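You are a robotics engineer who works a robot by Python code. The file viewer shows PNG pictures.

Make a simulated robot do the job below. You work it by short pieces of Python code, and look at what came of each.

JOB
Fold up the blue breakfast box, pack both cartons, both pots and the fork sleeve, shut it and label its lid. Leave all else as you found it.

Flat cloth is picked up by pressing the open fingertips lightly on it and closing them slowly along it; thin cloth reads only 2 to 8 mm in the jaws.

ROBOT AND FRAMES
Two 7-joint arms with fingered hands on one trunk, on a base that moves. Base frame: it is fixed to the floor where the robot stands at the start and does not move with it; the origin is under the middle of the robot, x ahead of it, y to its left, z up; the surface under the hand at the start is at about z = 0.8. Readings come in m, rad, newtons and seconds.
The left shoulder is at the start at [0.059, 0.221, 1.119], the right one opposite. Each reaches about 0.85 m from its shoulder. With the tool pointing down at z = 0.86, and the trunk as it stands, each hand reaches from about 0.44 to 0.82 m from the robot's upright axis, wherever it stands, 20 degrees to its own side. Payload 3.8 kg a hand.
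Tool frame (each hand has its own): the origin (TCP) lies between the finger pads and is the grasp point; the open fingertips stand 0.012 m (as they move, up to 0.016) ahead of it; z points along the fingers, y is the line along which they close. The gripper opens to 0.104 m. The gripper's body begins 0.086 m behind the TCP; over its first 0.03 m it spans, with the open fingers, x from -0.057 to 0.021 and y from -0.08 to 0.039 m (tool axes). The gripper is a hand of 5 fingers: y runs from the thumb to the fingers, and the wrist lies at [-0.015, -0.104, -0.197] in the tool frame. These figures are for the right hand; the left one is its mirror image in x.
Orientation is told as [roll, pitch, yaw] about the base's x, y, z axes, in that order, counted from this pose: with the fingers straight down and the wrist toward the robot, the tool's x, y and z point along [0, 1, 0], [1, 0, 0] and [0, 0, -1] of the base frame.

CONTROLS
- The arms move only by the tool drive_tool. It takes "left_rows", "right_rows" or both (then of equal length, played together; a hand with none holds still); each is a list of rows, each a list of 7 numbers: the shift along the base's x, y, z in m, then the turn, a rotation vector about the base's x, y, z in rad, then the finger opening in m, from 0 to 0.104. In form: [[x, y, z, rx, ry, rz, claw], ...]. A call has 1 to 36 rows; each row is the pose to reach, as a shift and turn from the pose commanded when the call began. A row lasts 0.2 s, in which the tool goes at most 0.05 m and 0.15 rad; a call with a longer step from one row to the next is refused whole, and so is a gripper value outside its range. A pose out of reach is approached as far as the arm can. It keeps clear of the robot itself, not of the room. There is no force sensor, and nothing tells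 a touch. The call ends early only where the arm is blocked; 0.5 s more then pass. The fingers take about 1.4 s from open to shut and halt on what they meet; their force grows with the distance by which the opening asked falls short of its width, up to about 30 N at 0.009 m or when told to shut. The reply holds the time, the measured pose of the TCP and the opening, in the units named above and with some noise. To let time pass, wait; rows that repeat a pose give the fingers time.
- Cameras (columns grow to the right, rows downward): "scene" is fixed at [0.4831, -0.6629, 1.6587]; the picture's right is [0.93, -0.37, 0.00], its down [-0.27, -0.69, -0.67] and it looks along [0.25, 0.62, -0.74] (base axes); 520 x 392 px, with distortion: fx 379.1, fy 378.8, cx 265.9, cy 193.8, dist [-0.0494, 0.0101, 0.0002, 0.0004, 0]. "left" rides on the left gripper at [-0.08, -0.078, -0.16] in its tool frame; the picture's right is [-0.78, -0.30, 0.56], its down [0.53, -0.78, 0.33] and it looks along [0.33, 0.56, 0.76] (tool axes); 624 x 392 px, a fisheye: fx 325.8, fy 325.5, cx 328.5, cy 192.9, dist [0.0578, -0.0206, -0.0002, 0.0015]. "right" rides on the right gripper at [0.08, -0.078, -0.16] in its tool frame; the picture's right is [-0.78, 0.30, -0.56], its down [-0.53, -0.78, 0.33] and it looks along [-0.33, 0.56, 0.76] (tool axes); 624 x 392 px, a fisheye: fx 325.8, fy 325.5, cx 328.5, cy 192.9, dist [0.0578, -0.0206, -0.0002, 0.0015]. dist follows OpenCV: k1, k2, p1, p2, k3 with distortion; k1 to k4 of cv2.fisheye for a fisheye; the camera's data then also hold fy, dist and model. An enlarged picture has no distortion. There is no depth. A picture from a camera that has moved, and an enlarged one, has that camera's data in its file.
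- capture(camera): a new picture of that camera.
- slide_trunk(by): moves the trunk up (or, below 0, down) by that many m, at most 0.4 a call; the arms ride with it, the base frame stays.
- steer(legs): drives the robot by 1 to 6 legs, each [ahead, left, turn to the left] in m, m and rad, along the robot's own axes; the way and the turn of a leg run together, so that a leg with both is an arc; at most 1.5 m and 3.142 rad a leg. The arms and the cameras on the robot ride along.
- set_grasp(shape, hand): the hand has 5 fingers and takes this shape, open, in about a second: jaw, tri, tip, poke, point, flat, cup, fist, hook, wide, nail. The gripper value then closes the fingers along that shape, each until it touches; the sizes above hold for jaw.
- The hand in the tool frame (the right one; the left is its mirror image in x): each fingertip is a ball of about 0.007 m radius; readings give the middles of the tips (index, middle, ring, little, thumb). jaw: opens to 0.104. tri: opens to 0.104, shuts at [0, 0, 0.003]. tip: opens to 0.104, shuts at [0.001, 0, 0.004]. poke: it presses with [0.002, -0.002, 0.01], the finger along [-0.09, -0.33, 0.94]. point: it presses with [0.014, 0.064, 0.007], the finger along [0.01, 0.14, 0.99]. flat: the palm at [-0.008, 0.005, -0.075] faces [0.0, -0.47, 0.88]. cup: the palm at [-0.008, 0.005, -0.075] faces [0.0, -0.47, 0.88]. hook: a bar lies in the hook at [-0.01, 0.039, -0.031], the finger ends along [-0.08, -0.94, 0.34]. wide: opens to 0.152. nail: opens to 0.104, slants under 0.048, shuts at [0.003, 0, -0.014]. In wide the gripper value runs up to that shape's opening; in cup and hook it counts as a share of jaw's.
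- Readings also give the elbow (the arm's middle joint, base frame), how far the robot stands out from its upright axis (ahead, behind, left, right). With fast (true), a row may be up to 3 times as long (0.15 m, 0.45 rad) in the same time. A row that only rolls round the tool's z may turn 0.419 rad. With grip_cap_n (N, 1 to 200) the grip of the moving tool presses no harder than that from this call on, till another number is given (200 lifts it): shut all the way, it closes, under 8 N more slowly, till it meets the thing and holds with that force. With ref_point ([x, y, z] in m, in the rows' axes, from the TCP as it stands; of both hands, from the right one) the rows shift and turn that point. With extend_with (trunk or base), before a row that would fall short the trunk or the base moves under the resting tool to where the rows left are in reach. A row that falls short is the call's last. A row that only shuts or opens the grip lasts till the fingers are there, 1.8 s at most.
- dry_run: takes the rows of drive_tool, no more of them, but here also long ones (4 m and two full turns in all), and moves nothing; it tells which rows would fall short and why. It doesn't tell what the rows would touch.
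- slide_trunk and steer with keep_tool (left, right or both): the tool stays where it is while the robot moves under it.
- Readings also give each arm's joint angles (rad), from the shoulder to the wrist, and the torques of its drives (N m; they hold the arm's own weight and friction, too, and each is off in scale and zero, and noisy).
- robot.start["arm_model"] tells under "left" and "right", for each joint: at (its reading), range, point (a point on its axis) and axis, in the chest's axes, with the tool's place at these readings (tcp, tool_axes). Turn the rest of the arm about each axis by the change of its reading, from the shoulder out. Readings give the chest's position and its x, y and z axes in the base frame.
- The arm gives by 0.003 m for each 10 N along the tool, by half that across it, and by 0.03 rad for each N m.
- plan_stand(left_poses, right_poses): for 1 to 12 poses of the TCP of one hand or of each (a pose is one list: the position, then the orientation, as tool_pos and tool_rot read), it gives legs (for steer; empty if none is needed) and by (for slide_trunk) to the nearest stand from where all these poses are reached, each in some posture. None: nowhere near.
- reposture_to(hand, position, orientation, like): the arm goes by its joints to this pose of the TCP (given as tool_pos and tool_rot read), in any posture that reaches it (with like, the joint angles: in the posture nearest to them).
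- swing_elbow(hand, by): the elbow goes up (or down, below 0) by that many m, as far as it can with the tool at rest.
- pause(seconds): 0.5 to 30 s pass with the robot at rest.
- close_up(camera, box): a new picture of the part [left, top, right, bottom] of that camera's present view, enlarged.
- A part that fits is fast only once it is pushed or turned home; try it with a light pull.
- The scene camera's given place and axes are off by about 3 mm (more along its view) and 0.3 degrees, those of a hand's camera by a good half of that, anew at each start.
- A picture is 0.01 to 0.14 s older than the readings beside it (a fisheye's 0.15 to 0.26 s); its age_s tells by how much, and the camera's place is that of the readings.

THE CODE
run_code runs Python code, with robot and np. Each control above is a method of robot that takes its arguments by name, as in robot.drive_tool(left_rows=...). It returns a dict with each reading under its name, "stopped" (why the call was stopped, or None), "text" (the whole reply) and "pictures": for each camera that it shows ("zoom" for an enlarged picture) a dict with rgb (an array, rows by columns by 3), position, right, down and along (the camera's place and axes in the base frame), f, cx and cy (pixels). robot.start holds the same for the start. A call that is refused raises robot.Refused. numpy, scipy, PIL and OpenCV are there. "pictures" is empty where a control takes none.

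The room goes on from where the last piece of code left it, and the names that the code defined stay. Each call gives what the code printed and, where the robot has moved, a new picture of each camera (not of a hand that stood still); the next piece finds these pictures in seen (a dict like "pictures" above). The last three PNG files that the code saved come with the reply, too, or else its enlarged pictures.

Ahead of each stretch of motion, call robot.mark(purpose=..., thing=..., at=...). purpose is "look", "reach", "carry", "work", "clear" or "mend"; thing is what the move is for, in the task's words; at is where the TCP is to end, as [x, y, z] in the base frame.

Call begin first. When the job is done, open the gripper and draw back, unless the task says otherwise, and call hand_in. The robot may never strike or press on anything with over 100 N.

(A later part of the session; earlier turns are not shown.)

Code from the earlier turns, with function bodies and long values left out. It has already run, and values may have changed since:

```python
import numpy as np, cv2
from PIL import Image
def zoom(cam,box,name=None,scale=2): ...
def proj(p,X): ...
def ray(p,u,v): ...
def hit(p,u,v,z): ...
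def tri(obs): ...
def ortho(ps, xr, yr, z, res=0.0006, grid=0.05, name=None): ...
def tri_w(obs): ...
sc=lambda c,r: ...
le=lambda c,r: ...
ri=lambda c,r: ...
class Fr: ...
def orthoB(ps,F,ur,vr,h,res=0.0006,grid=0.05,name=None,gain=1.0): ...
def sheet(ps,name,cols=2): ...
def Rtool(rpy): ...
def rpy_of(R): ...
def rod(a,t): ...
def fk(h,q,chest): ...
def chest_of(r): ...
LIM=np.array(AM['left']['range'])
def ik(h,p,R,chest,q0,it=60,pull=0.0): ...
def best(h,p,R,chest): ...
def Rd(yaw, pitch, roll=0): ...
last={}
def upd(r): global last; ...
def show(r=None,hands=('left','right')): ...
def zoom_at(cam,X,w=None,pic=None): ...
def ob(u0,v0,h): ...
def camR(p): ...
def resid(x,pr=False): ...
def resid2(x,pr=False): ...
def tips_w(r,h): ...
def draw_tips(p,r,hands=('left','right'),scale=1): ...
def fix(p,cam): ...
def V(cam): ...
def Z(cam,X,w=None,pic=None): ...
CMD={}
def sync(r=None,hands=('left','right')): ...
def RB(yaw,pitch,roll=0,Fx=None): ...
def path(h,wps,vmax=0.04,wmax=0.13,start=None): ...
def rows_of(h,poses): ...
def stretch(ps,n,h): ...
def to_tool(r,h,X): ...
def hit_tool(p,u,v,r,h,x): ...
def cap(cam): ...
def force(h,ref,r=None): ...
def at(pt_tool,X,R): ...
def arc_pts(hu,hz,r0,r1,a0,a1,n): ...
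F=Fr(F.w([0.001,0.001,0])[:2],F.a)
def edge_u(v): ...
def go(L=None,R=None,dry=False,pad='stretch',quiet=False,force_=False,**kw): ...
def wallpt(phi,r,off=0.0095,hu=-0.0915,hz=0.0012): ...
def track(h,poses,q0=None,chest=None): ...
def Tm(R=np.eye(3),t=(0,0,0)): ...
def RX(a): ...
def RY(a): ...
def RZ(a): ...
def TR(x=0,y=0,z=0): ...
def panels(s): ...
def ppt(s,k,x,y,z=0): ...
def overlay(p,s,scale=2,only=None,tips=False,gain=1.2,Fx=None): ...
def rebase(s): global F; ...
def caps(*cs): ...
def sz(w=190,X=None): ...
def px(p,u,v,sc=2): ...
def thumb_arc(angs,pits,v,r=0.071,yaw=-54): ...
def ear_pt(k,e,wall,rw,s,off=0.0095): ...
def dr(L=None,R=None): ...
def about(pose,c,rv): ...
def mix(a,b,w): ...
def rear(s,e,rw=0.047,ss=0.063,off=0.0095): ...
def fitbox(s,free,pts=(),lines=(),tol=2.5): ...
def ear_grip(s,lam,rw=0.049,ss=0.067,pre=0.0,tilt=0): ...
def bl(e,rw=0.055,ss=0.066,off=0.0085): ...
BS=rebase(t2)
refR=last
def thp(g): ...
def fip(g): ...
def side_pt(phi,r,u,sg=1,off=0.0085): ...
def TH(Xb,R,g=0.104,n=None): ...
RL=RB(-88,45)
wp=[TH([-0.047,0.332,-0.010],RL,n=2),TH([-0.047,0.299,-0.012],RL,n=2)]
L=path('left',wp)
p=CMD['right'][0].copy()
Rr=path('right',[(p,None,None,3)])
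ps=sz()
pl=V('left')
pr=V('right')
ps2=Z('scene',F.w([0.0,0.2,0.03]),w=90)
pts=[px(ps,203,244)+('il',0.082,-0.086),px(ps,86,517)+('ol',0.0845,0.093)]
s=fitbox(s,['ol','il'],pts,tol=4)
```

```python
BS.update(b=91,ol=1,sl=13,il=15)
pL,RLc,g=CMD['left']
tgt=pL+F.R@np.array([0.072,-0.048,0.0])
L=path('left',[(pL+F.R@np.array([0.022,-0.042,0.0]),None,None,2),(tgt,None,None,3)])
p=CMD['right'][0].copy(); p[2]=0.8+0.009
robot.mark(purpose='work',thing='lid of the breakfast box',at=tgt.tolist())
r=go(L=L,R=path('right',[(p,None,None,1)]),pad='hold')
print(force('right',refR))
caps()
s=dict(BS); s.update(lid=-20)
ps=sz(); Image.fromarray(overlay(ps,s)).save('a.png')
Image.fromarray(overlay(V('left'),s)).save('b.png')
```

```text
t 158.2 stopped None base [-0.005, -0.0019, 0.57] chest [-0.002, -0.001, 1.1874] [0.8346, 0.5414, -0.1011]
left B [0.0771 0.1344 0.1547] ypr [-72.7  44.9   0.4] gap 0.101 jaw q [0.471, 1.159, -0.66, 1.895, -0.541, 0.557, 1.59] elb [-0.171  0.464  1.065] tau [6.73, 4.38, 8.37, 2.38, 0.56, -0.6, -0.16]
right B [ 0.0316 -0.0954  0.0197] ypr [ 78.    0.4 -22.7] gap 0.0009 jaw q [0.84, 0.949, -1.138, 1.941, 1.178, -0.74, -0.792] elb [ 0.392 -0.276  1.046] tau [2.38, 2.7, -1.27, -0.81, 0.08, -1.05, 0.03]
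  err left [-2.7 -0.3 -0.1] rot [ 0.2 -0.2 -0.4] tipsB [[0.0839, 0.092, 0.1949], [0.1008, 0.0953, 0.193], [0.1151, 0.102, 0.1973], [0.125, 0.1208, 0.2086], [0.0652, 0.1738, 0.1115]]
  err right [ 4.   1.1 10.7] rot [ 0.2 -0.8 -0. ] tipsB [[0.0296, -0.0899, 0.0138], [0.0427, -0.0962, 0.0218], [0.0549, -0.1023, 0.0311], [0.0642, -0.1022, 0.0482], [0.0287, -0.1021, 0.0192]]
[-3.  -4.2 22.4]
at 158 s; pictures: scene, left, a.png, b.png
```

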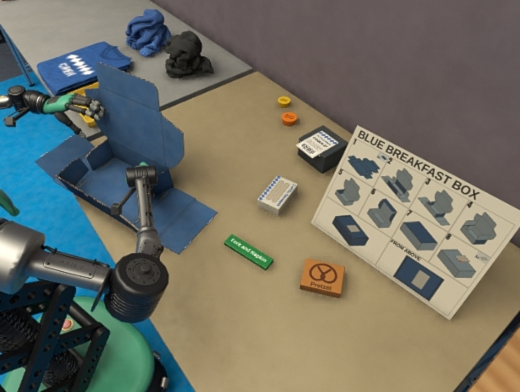

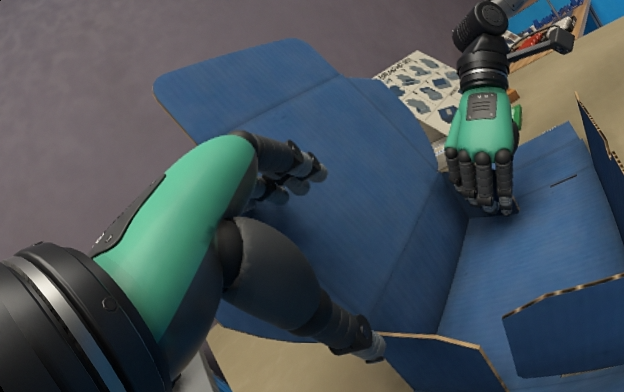

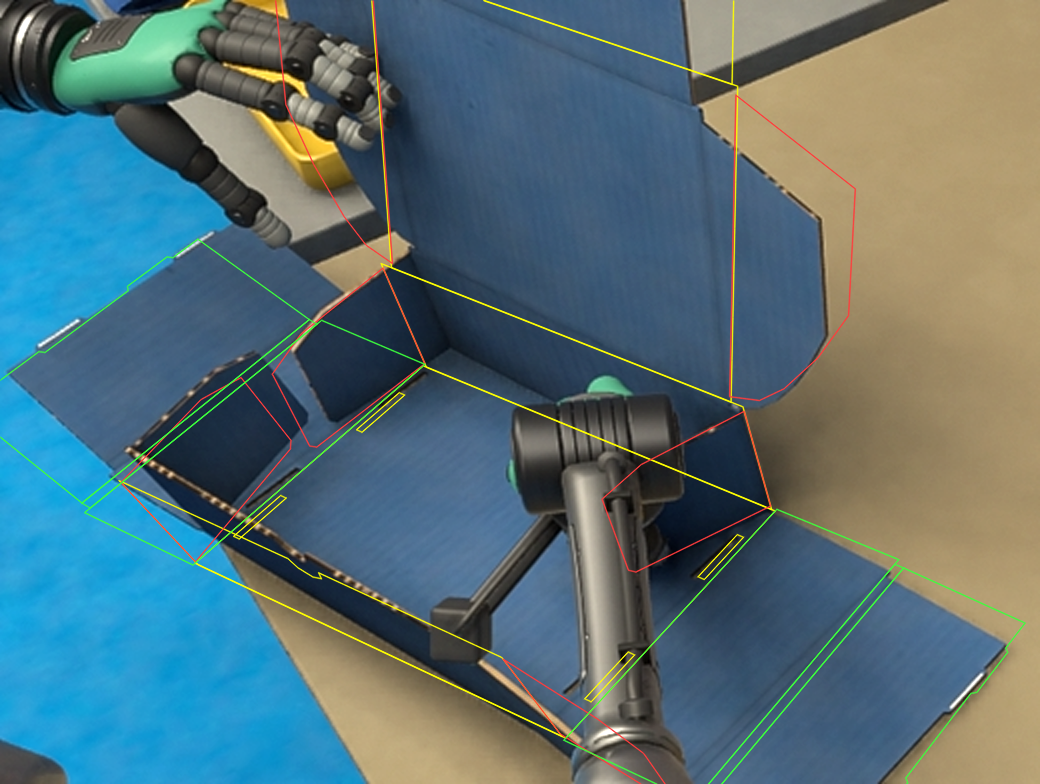

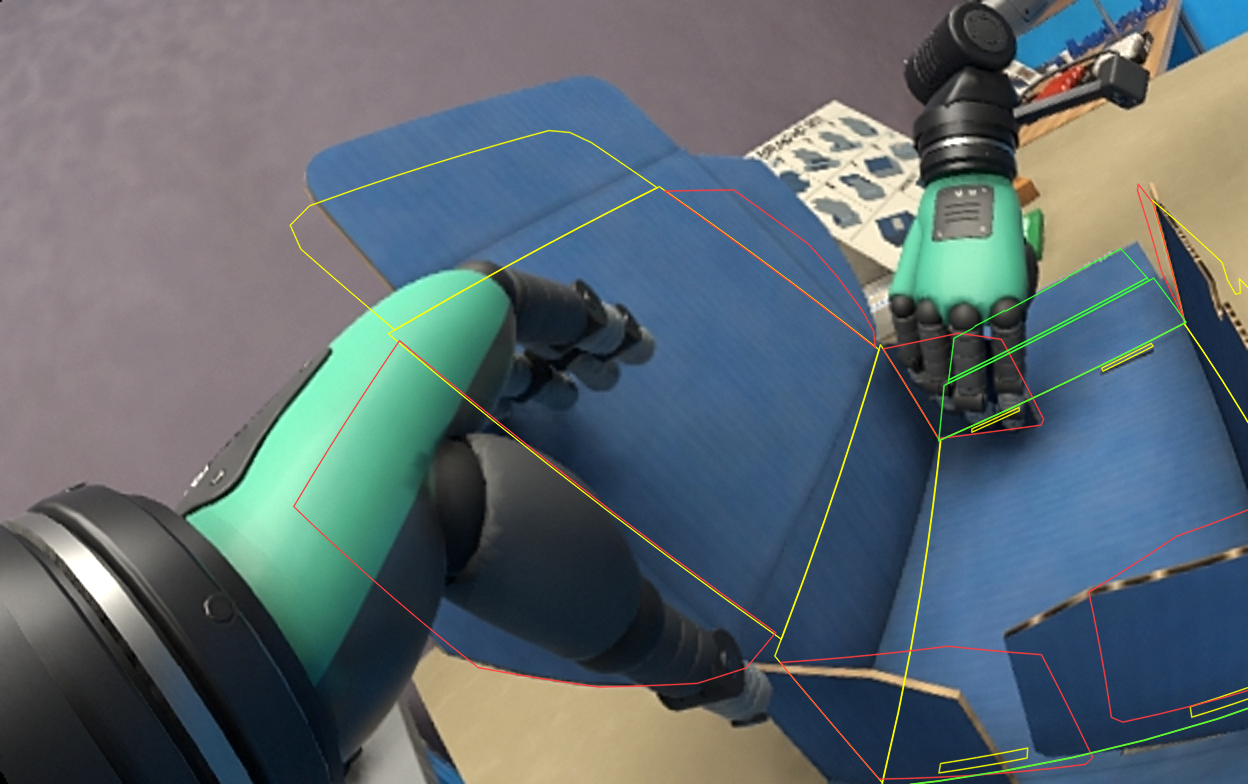

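```python
pl=V('left')
s=dict(BS); s.update(lid=-8,yaw=-5,du=0.008)
pts=[px(ps,450,348)+('base',0.0915,0.1305),px(ps,8,371)+('il',0.082,0.086),px(ps,226,229)+('il',0.082,-0.086),px(ps,1005,642)+('ir',0.082,0.086),px(ps,775,508)+('base',0.0915,-0.133),
 px(ps,821,217)+('dr',0.148,-0.075),px(ps,829,333)+('dr',0.078,-0.075),px(ps,126,451)+('f',0.0822,-0.1305),px(ps,294,349)+('ebl',0.066,0.0875),px(ps,251,354)+('efl',0.066,-0.0875),
 px(pl,1005,635)+('efl',0.066,-0.0875),px(pl,958,695)+('ebl',0.066,0.0875),px(pl,1137,242)+('ir',0.082,-0.086),px(pl,682,149)+('lid',0.18,-0.1225)]
s=fitbox(s,['du','dv','yaw','b','lid','il','ebl','efl','f'],pts,tol=4)
Image.fromarray(overlay(ps,s)).save('a.png')
Image.fromarray(overlay(pl,s)).save('b.png')
print(s)
```

```text
{'du': np.float64(0.0096), 'dv': np.float64(0.0064), 'yaw': np.float64(-4.5), 'b': np.float64(90.1), 'lid': np.float64(-9.0), 'il': np.float64(5.5), 'ebl': np.float64(84.3), 'efl': np.float64(86.3), 'f': np.float64(79.6)} rms mm 2.14
{'du': np.float64(0.00956829469970522), 'dv': np.float64(0.006449115866184823), 'dz': 0, 'yaw': np.float64(-4.512807427222502), 'pit': 0, 'rol': 0, 'f': np.float64(79.61405614015567), 'b': np.float64(90.11265284998635), 'efl': np.float64(86.27250385787838), 'efr': np.float64(-5.6966036197234695), 'ebl': np.float64(84.25326530034111), 'ebr': np.float64(116.59103480461434), 'lid': np.float64(-9.023826858508649), 'dl': np.float64(-0.6086480486645144), 'dr': np.float64(0.773703179851677), 't': 0, 'ol': 1, 'sl': 13, 'il': np.float64(5.498756604662014), 'or_': 0, 'sr': 0, 'ir': 0}
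at 158 s; pictures: a.png, b.png
```

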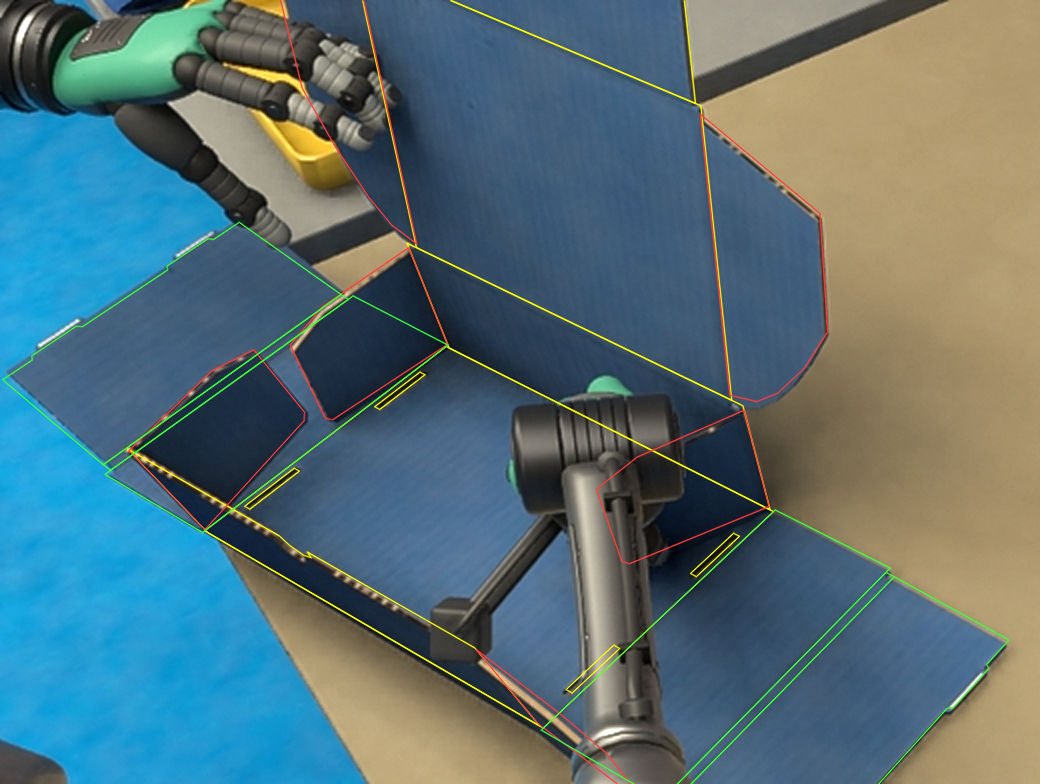

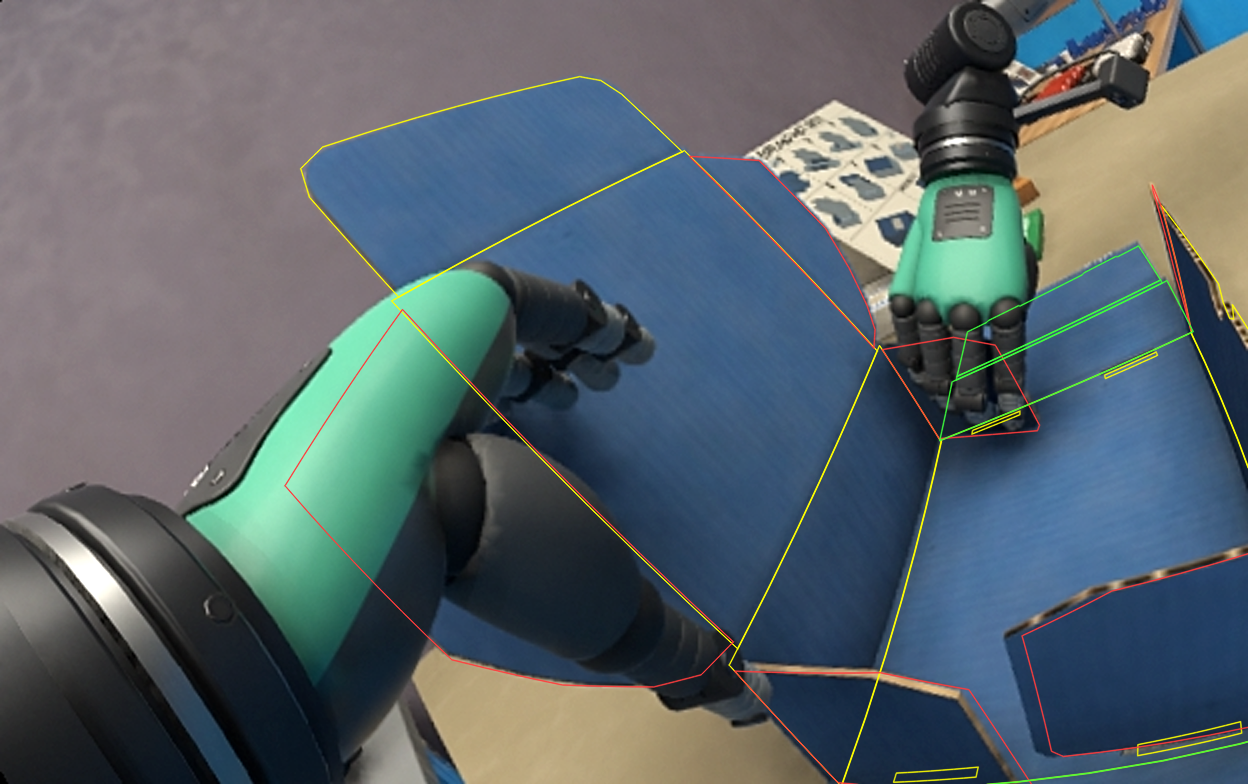

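```python
s['il']=15
F0=F
BS=rebase(s)
eP=[F.b(F0.w([edge_u(v),v,0])) for v in (-0.13,0,0.08,0.13,0.22,0.3)]
EDGEW=np.array([F0.w([edge_u(v),v,0]) for v in (-0.13,0.316)])
def edge_u(v):
    a,b=F.b(EDGEW[0]),F.b(EDGEW[1]); return a[0]+(b[0]-a[0])*(v-a[1])/(b[1]-a[1])
print([round(edge_u(v),3) for v in (0.13,0.2,0.25,0.3)],F.b(EDGEW[1]))
show()
LT=np.array([0.043,0.056,-0.019]); RT=np.array([0.028,0.059,0.0])
def lidpt(ang,r_,v,off=0.0085):
    t=dict(BS); t['lid']=ang; return ppt(t,'lid',r_,v,off)
print(F.b(tips_w(last,'left')), lidpt(-9,0.125,0.125))
R1=RB(-66,50); R2=RB(-64,55)
wp=[(at(LT,F.w(lidpt(-12,0.15,0.075)),R1),R1,0.104,2),(at(LT,F.w(lidpt(-19,0.16,0.04)),R2),R2,0.104,2),(at(LT,F.w(lidpt(-29,0.16,0.035)),R2),R2,0.104,2)]
L=path('left',wp)
for w in wp:
    T=np.array([[-0.006,0.059,0.003],[0.011,0.059,0.004],[0.028,0.06,0],[0.043,0.057,-0.019],[0,-0.06,0.002],[0.058,0.03,-0.09],[0.05,-0.06,-0.11],[0.015,-0.104,-0.197]])
    print(F.b(T@w[1].T+w[0]).round(3).tolist())
go(L=L,dry=True)
m,em,out=track('left',L); print(m,em,out[-1][0].round(2)); print(LIM)
```

```text
[np.float64(-0.102), np.float64(-0.083), np.float64(-0.069), np.float64(-0.056)] [-0.05407429  0.30624565  0.        ]
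t 158.2 stopped None base [-0.005, -0.0019, 0.57] chest [-0.002, -0.001, 1.1874] [0.8346, 0.5414, -0.1011]
left B [0.0573 0.1329 0.1547] ypr [-68.2  44.9   0.4] gap 0.101 jaw q [0.471, 1.159, -0.66, 1.895, -0.541, 0.557, 1.59] elb [-0.171  0.464  1.065] tau [6.73, 4.38, 8.37, 2.38, 0.56, -0.6, -0.16]
right B [ 0.0299 -0.0998  0.0197] ypr [ 82.5   0.4 -22.7] gap 0.0009 jaw q [0.84, 0.949, -1.138, 1.941, 1.178, -0.74, -0.792] elb [ 0.392 -0.276  1.046] tau [2.38, 2.7, -1.27, -0.81, 0.08, -1.05, 0.03]
[[0.06739648 0.09117764 0.19491552]
 [0.08399395 0.09577894 0.19301766]
 [0.09763407 0.10359689 0.19734051]
 [0.10608944 0.12303647 0.20860857]
 [0.04229294 0.17116244 0.11148396]] [0.10224842 0.125      0.21001227]
[[0.077, 0.038, 0.222], [0.093, 0.044, 0.221], [0.107, 0.053, 0.225], [0.114, 0.074, 0.234], [0.051, 0.111, 0.131], [0.099, 0.146, 0.259], [0.062, 0.21, 0.203], [-0.009, 0.282, 0.226]]
[[0.1, 0.001, 0.229], [0.115, 0.007, 0.229], [0.129, 0.017, 0.232], [0.135, 0.039, 0.24], [0.075, 0.065, 0.132], [0.117, 0.112, 0.259], [0.08, 0.17, 0.197], [0.006, 0.241, 0.21]]
[[0.126, -0.004, 0.219], [0.141, 0.002, 0.219], [0.156, 0.012, 0.222], [0.161, 0.034, 0.23], [0.101, 0.06, 0.122], [0.143, 0.107, 0.249], [0.106, 0.165, 0.187], [0.032, 0.236, 0.2]]
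dry 6 rows: every row is in reach
0.5775620749964923 3.274546489650199e-08 [ 0.66  0.8  -0.8   1.73 -0.6   0.4   1.55]
[[-1.15192  2.96706]
 [-0.40143  2.56563]
 [-2.56563  2.56563]
 [ 0.03491  2.51327]
 [-2.86234  2.86234]
 [-2.00713  2.00713]
 [-3.00197  3.00197]]
at 158 s; pictures: scene
```

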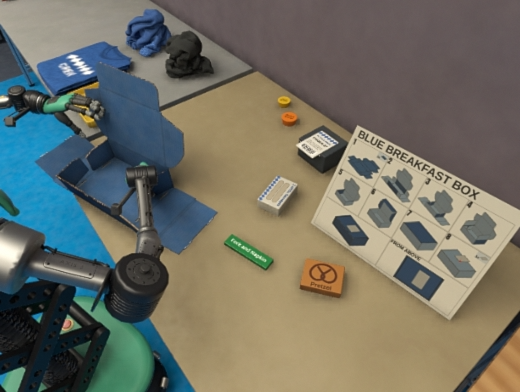

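```python
EDGEW=np.array([F0.w([-0.189,-0.13,0]),F0.w([0.011,0.316,0])])
print([round(edge_u(v),3) for v in (0.13,0.2,0.25,0.3)],F.b(EDGEW[1]))
wp[2]=(wp[2][0],wp[2][1],0.09,2)
L=path('left',wp)
robot.mark(purpose='work',thing='lid of the breakfast box',at=L[-1][0].tolist())
r=go(L=L)
caps('left'); plid=V('left')
Rg=RB(-90,50)
wp2=[TH([0.045,0.11,0.135],RB(-70,52),0.085),TH([0.0,0.21,0.125],RB(-80,50),0.075),TH([-0.02,0.30,0.085],Rg,0.06),TH([-0.02,0.322,0.048],Rg,0.05,2)]
L=path('left',wp2)
robot.mark(purpose='reach',thing='left side wall of the breakfast box',at=L[-1][0].tolist())
r=go(L=L)
print(force('right',refR))
caps()
s=dict(BS); s.update(lid=-12)
ps=sz(); Image.fromarray(overlay(ps,s)).save('a.png')
Image.fromarray(overlay(V('left'),s)).save('b.png')
Image.fromarray(overlay(V('right'),s)).save('c.png')
```

```text
[np.float64(-0.087), np.float64(-0.062), np.float64(-0.044), np.float64(-0.026)] [-0.0229288   0.30870385  0.        ]
t 159.9 stopped None base [-0.0051, -0.0019, 0.57] chest [-0.0022, -0.001, 1.1874] [0.8346, 0.5415, -0.101]
left B [0.1137 0.0312 0.1733] ypr [-64.4  55.    0.3] gap 0.0446 jaw q [0.646, 0.801, -0.784, 1.74, -0.632, 0.403, 1.573] elb [-0.085  0.443  1.009] tau [7.84, 2.02, 6.4, 3.52, 0.19, -0.34, -0.04]
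  err left [-1.6  0.2  0.7] rot [ 0.1 -0.1 -0.1] tipsB [[0.1189, 0.0058, 0.1975], [0.1363, 0.009, 0.2073], [0.1518, 0.015, 0.2167], [0.1586, 0.0349, 0.2263], [0.1096, 0.0369, 0.1541]]
t 163.2 stopped None base [-0.0051, -0.0019, 0.57] chest [-0.0005, -0.0015, 1.1899] [0.8347, 0.5415, -0.0999]
left B [-0.0237  0.3029  0.0756] ypr [-90.6  49.7   0.3] gap 0.0503 jaw q [0.291, 1.136, -0.52, 1.314, -0.405, 1.518, 1.185] elb [-0.185  0.451  1.053] tau [5.77, 6.63, 6.65, 1.74, 0.85, 0.44, -0.14]
  err left [-4.1 -0.2  2. ] rot [ 0.3 -0.2 -0.3] tipsB [[-0.0297, 0.2792, 0.0973], [-0.0129, 0.279, 0.0971], [0.0038, 0.2809, 0.101], [0.0183, 0.2889, 0.1105], [-0.0233, 0.3221, 0.0496]]
[-2.3 -4.4 21.9]
at 163 s; pictures: scene, left, a.png, b.png, c.png
```

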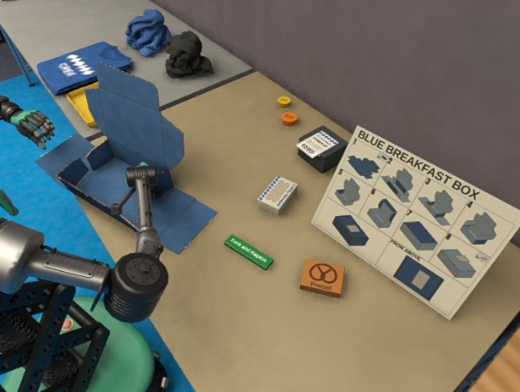

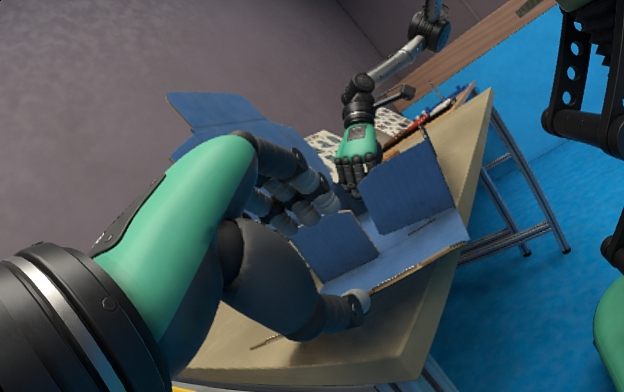

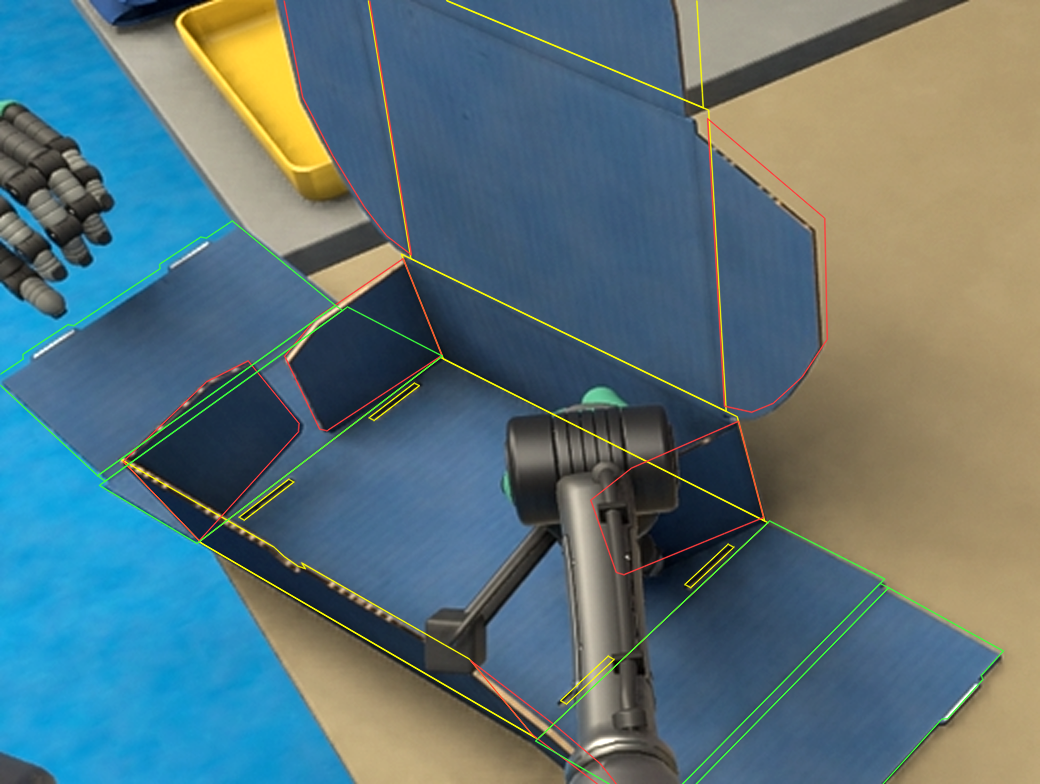

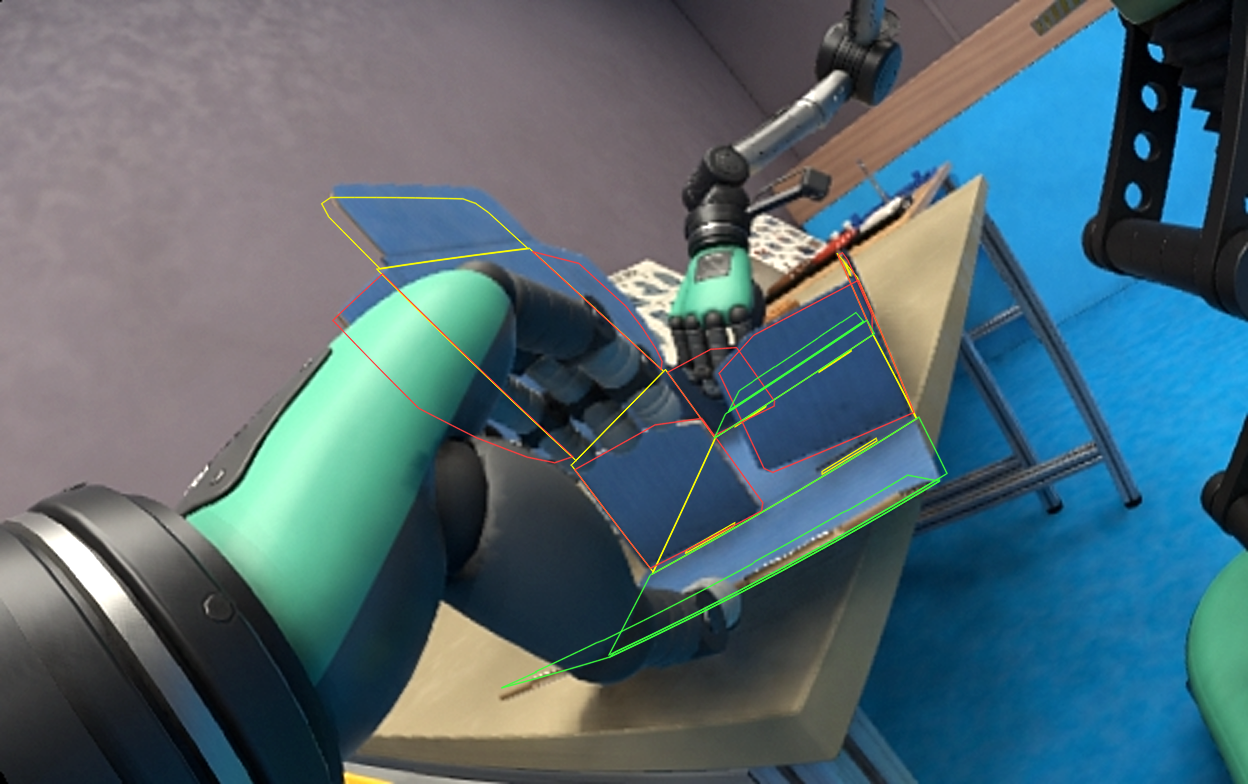

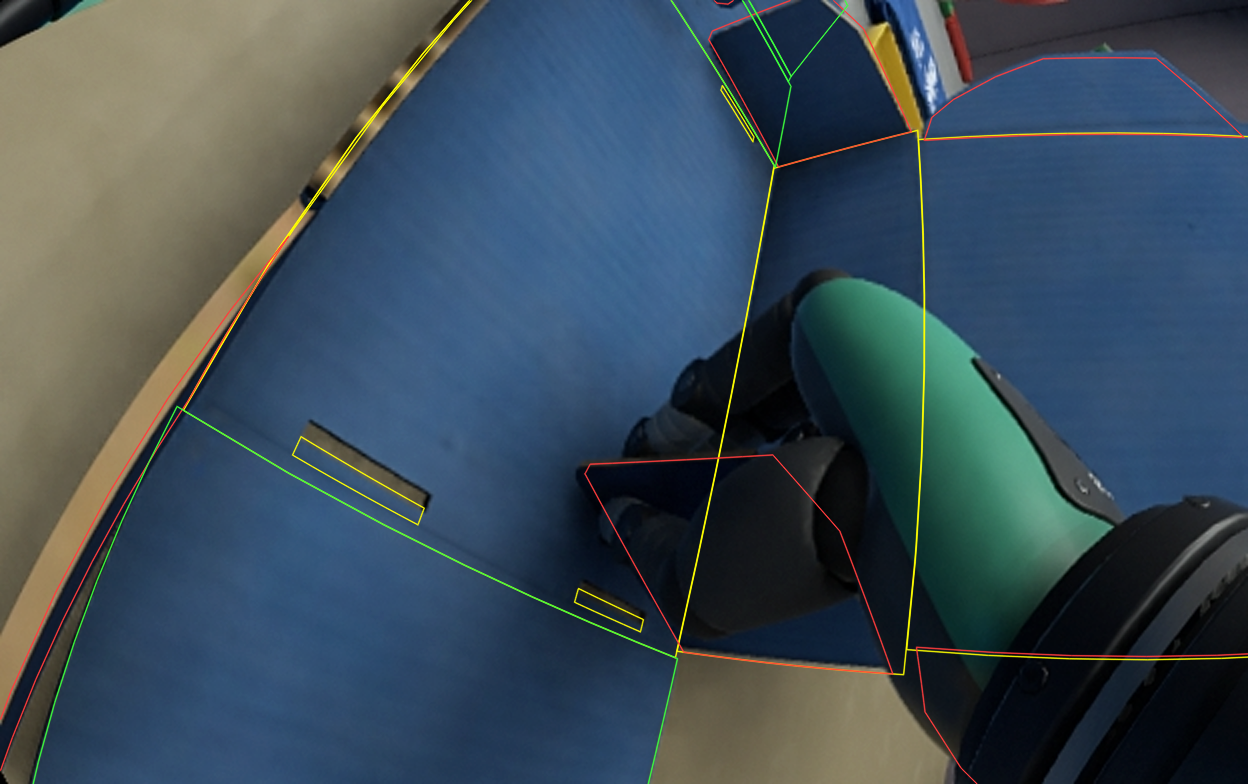

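```python
BS.update(lid=-9,il=10)
Rg=RB(-89.5,52)
G=np.array([0.012,0.262,0.033])
wp=[(F.w([0.0,0.303,0.060]),Rg,0.042,1),(F.w([0.008,0.285,0.048]),Rg,0.04,1),(F.w(G),Rg,0.04,2)]
L=path('left',wp)
robot.mark(purpose='reach',thing='left side wall of the breakfast box',at=L[-1][0].tolist())
r=go(L=L)
refL=r
caps('left'); Image.fromarray(overlay(V('left'),BS)).save('b.png')
ps=Z('scene',F.w([0.0,0.22,0.04]),w=90); Image.fromarray(overlay(ps,BS)).save('a.png')
```

```text
t 164.5 stopped None base [-0.0051, -0.0019, 0.57] chest [-0.0003, -0.0015, 1.1899] [0.8347, 0.5416, -0.1]
left B [0.0092 0.2604 0.0322] ypr [-90.   51.8   0.2] gap 0.0382 jaw q [0.445, 0.911, -0.606, 1.115, -0.52, 1.531, 1.173] elb [-0.133  0.44   1.01 ] tau [6.62, 5.44, 5.95, 2.71, 0.82, 0.35, -0.21]
  err left [-2.8 -1.6 -0.8] rot [ 0.2 -0.1 -0.3] tipsB [[0.0033, 0.2415, 0.0501], [0.0202, 0.2415, 0.0514], [0.0372, 0.2436, 0.0547], [0.051, 0.2519, 0.0624], [0.009, 0.2759, 0.0081]]
at 165 s; pictures: scene, left, b.png, a.png
```

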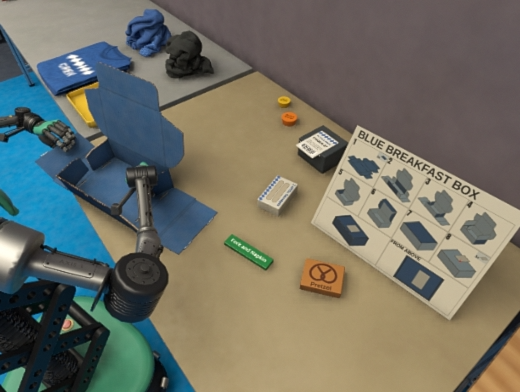

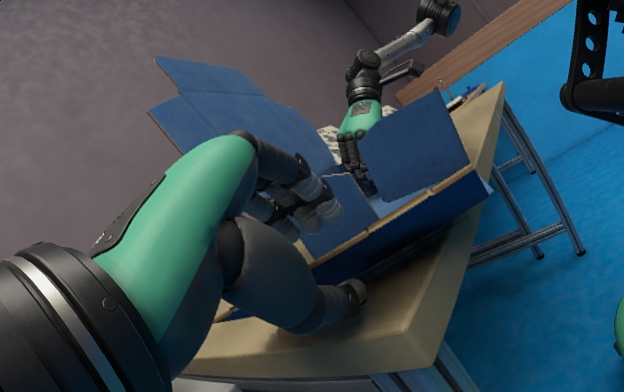

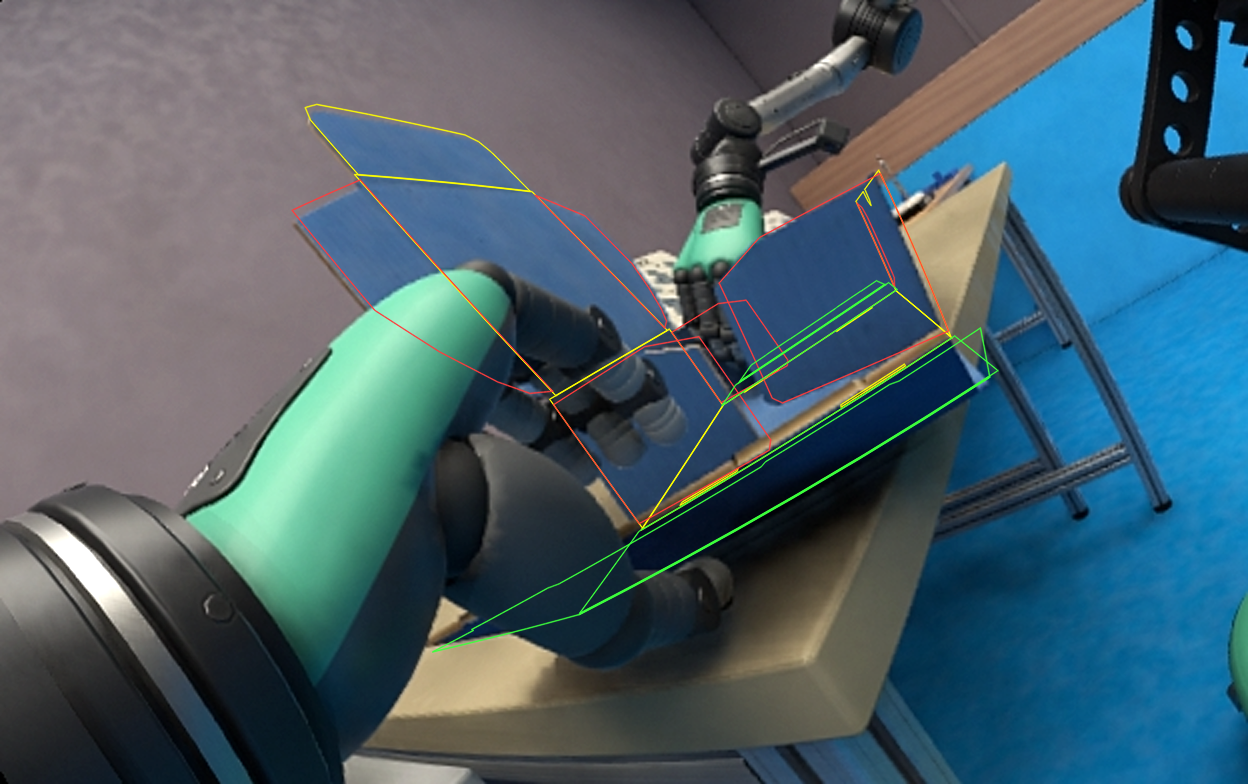

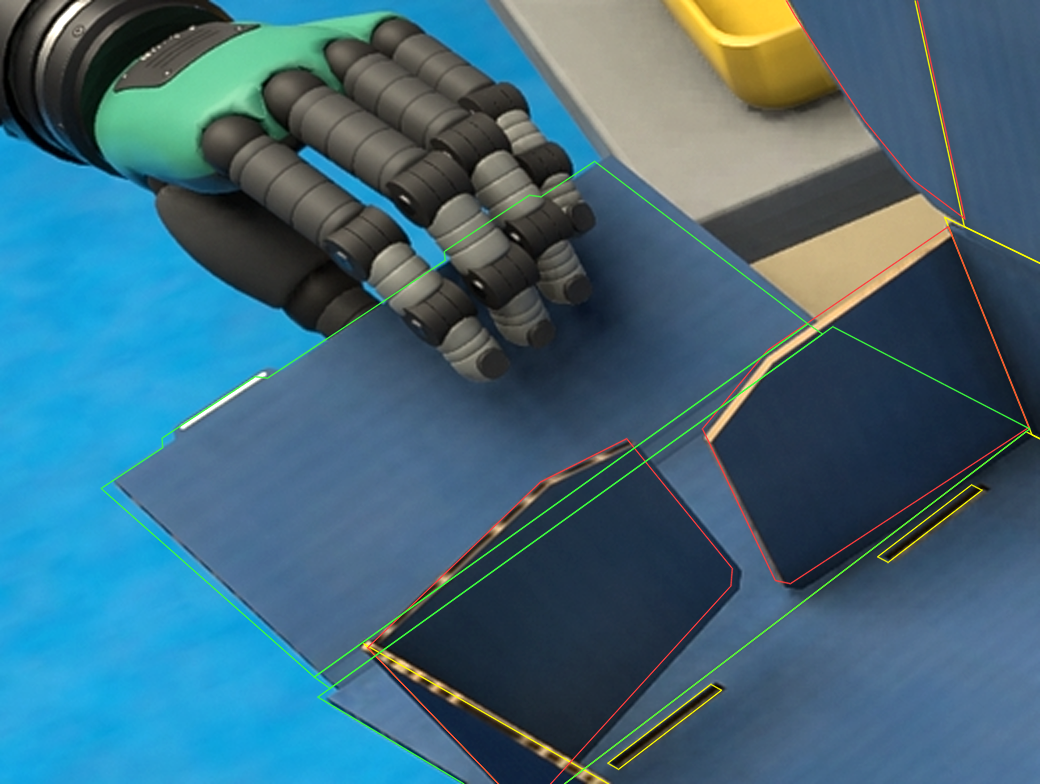

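```python
def chain(phi,psi,rho,u,sg=1,off=0.0):
    a=np.radians(phi); b=np.radians(phi+psi/2); c=np.radians(phi+psi)
    v=0.133+0.0845*np.cos(a)+0.006*np.cos(b)+rho*np.cos(c)+off*np.sin(c); z=0.0012+0.0845*np.sin(a)+0.006*np.sin(b)+rho*np.sin(c)-off*np.cos(c)
    return np.array([u,sg*v,z])
PP=np.array([0,0,0.003])
print(chain(0,38,0.046,0.012), F.b(CMD['left'][0]+CMD['left'][1]@PP))
robot.mark(purpose='work',thing='left side wall of the breakfast box',at=F.w(chain(45,34,0.046,0.012)).tolist())
r=go(L=path('left',[(None,None,0.0,1)]))
wp=[]
for phi,psi,pt in ((7,38,46),(15,38,40),(25,37,32),(35,36,24),(45,34,17)):
    R_=RB(-89.5,pt); wp.append((at(PP,F.w(chain(phi,psi,0.046,0.012)),R_),R_,0.0))
r=go(L=path('left',wp,wmax=0.145))
print(force('right',refR))
caps()
s=dict(BS); s.update(ol=45,sl=17,il=17)
ps=sz(); Image.fromarray(overlay(ps,s)).save('a.png')
Image.fromarray(overlay(V('left'),s)).save('b.png')
Image.fromarray(overlay(V('right'),s)).save('c.png')
```

```text
[0.012      0.25942161 0.03147384] [0.01202063 0.25963606 0.03115302]
t 166.8 stopped None base [-0.0051, -0.0019, 0.57] chest [-0.0004, -0.0013, 1.1899] [0.8347, 0.5415, -0.1]
left B [0.0092 0.2607 0.0326] ypr [-90.   51.8   0.3] gap 0.0005 jaw q [0.443, 0.913, -0.606, 1.117, -0.518, 1.531, 1.173] elb [-0.132  0.439  1.009] tau [6.79, 5.1, 5.98, 2.6, 0.86, 0.27, -0.12]
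  err left [-2.8 -1.3 -0.4] rot [ 0.2 -0.2 -0.2] tipsB [[0.0042, 0.258, 0.0323], [0.0196, 0.2566, 0.0325], [0.037, 0.2576, 0.0334], [0.051, 0.2687, 0.0426], [0.0084, 0.2663, 0.023]]
t 168.3 stopped None base [-0.0051, -0.0019, 0.57] chest [-0.0003, -0.0018, 1.1899] [0.8346, 0.5418, -0.0999]
left B [0.0098 0.2032 0.114 ] ypr [-90.2  16.8   0.2] gap 0.0 jaw q [0.695, 1.187, -0.74, 1.806, -1.03, 1.121, 1.888] elb [-0.157  0.474  1.093] tau [8.07, 3.6, 9.06, 1.28, 0.98, -1.09, -0.03]
  err left [-2.2 -2.1 -0.3] rot [ 0.2 -0.2 -0.6] tipsB [[0.0037, 0.201, 0.1112], [0.0196, 0.2006, 0.1125], [0.0384, 0.2005, 0.114], [0.0527, 0.2045, 0.126], [0.009, 0.2132, 0.1094]]
[-2.1 -4.1 21.2]
at 168 s; pictures: scene, left, a.png, b.png, c.png
```

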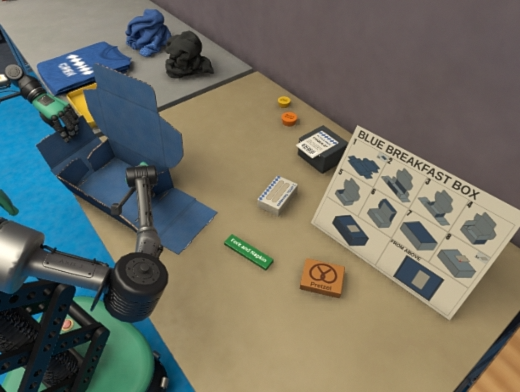

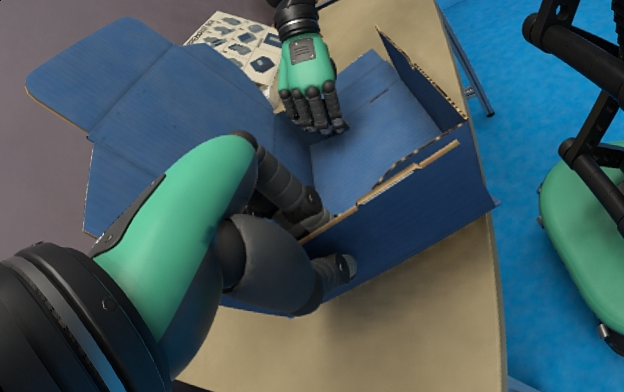

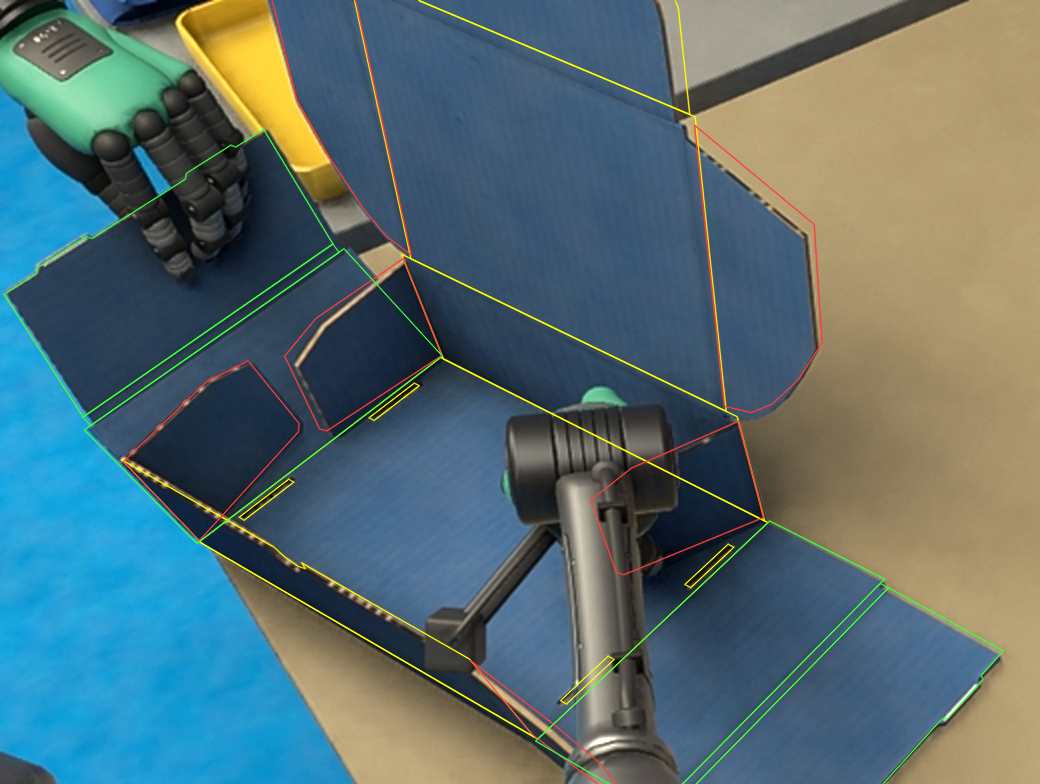

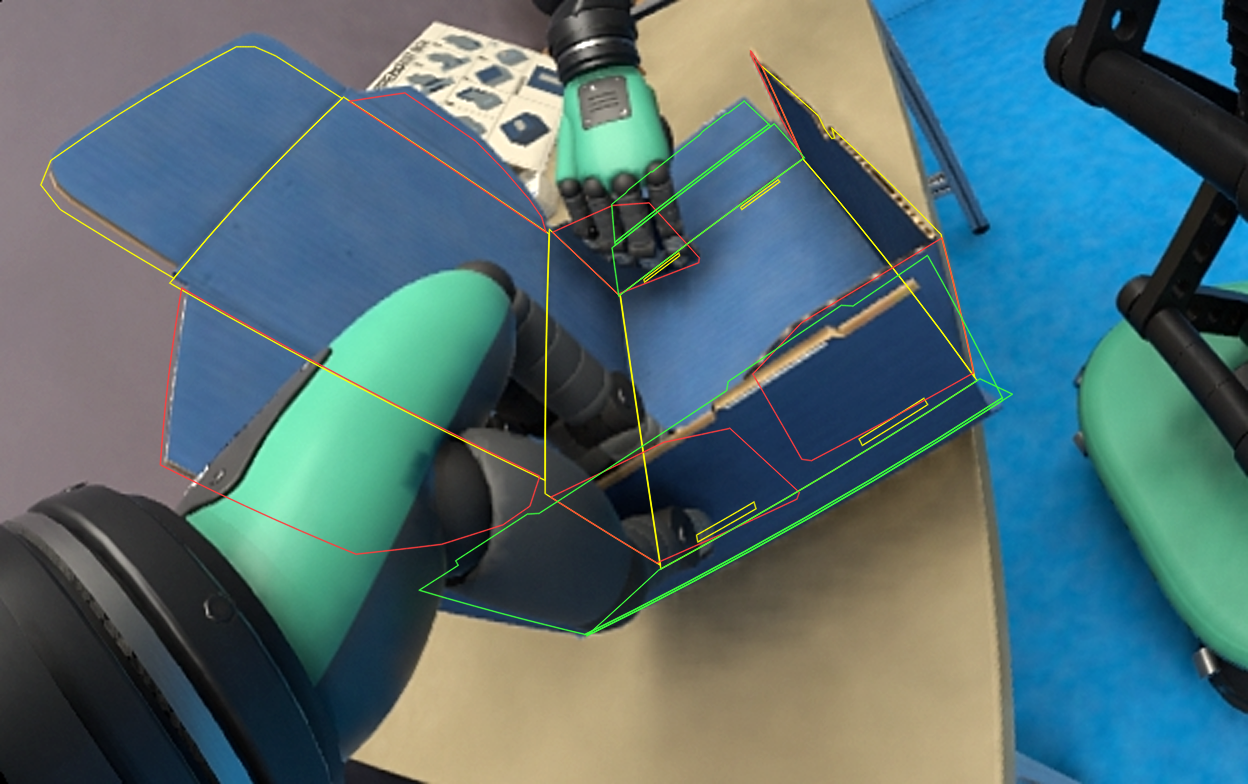

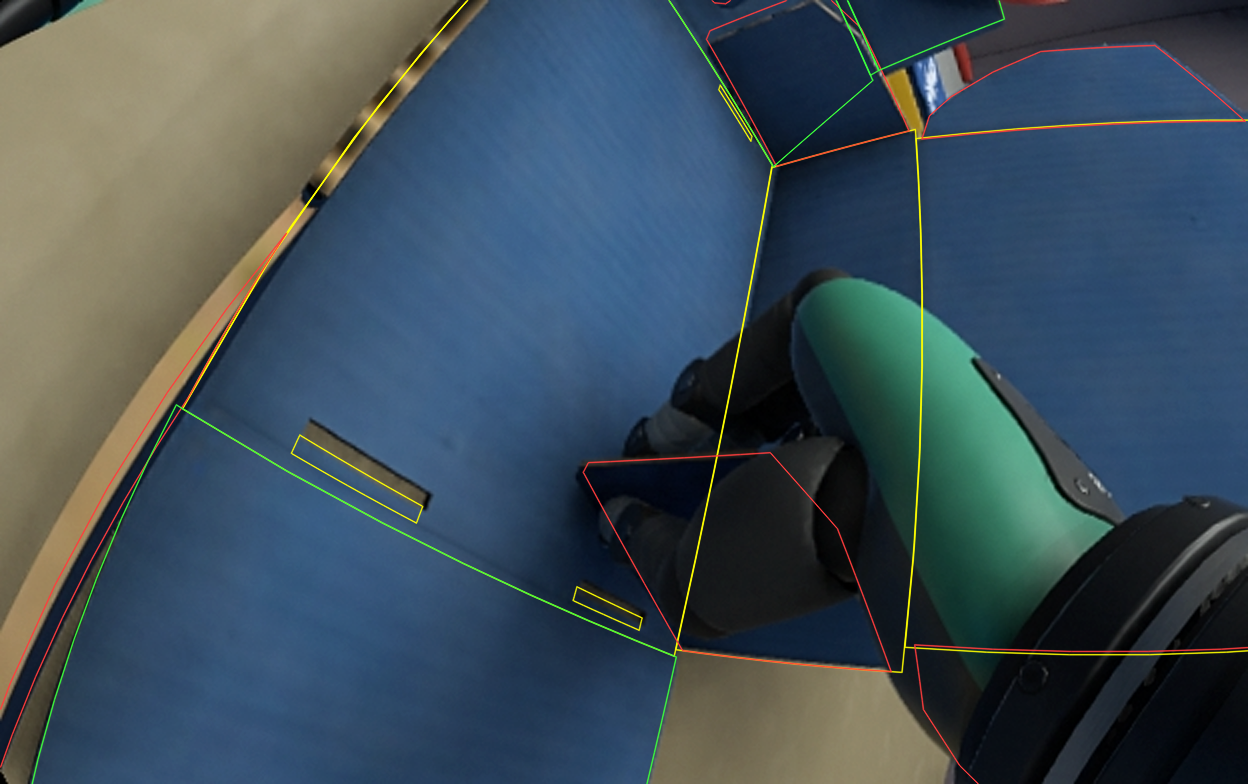

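```python
wp=[]
for phi,psi,pt in ((56,34,9),(67,34,1),(78,34,-6),(87,35,-11)):
    R_=RB(-89.5,pt); wp.append((at(PP,F.w(chain(phi,psi,0.046,0.012)),R_),R_,0.0))
L1=path('left',wp,wmax=0.145)
wp=[]
for k,(pt,g,rho) in enumerate(((-9,0.014,0.046),(-4,0.028,0.045),(3,0.042,0.044),(11,0.055,0.043),(19,0.064,0.042),(27,0.064,0.04),(35,0.064,0.038),(43,0.064,0.036),(51,0.064,0.034),(59,0.064,0.032),(67,0.064,0.028))):
    R_=RB(-89.5,pt); wp.append(TH(chain(87,35,rho,0.012,off=0.0085),R_,g))
L2=path('left',wp,wmax=0.145,start=L1[-1])
go(L=L1+L2,dry=True)
m,em,out=track('left',L1+L2); print(m,em,out[3][0].round(2),out[-1][0].round(2))
robot.mark(purpose='work',thing='left side wall of the breakfast box',at=L2[-1][0].tolist())
r=go(L=L1+L2)
print(force('right',refR))
caps()
s=dict(BS); s.update(ol=87,sl=17,il=17,ebl=90,efl=90)
ps=sz(); Image.fromarray(overlay(ps,s)).save('a.png')
Image.fromarray(overlay(V('left'),s)).save('b.png')
Image.fromarray(overlay(V('right'),s)).save('c.png')
```

```text
dry 15 rows: every row is in reach
0.4130018711113532 6.638271100636078e-08 [ 1.17  0.85 -1.09  1.9  -1.62  1.37  2.59] [ 0.44  0.89 -0.63  1.57 -0.31  1.17  1.28]
t 172.1 stopped None base [-0.0051, -0.0019, 0.57] chest [-0.0024, -0.0005, 1.1889] [0.8346, 0.5415, -0.1007]
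left B [0.0088 0.1161 0.1572] ypr [-90.5  67.    1. ] gap 0.0652 jaw q [0.311, 0.735, -0.377, 1.587, -0.539, 1.229, 1.435] elb [-0.124  0.404  0.97 ] tau [7.23, 3.51, 5.42, 4.48, 0.74, -0.01, -0.09]
  err left [-3.7  1.1  1.1] rot [-0.  -0.4 -0.1] tipsB [[0.0026, 0.0967, 0.1913], [0.0198, 0.097, 0.192], [0.0369, 0.1013, 0.194], [0.0521, 0.1113, 0.2001], [0.0099, 0.1291, 0.1187]]
[-2.3 -4.4 21.7]
at 172 s; pictures: scene, left, a.png, b.png, c.png
```

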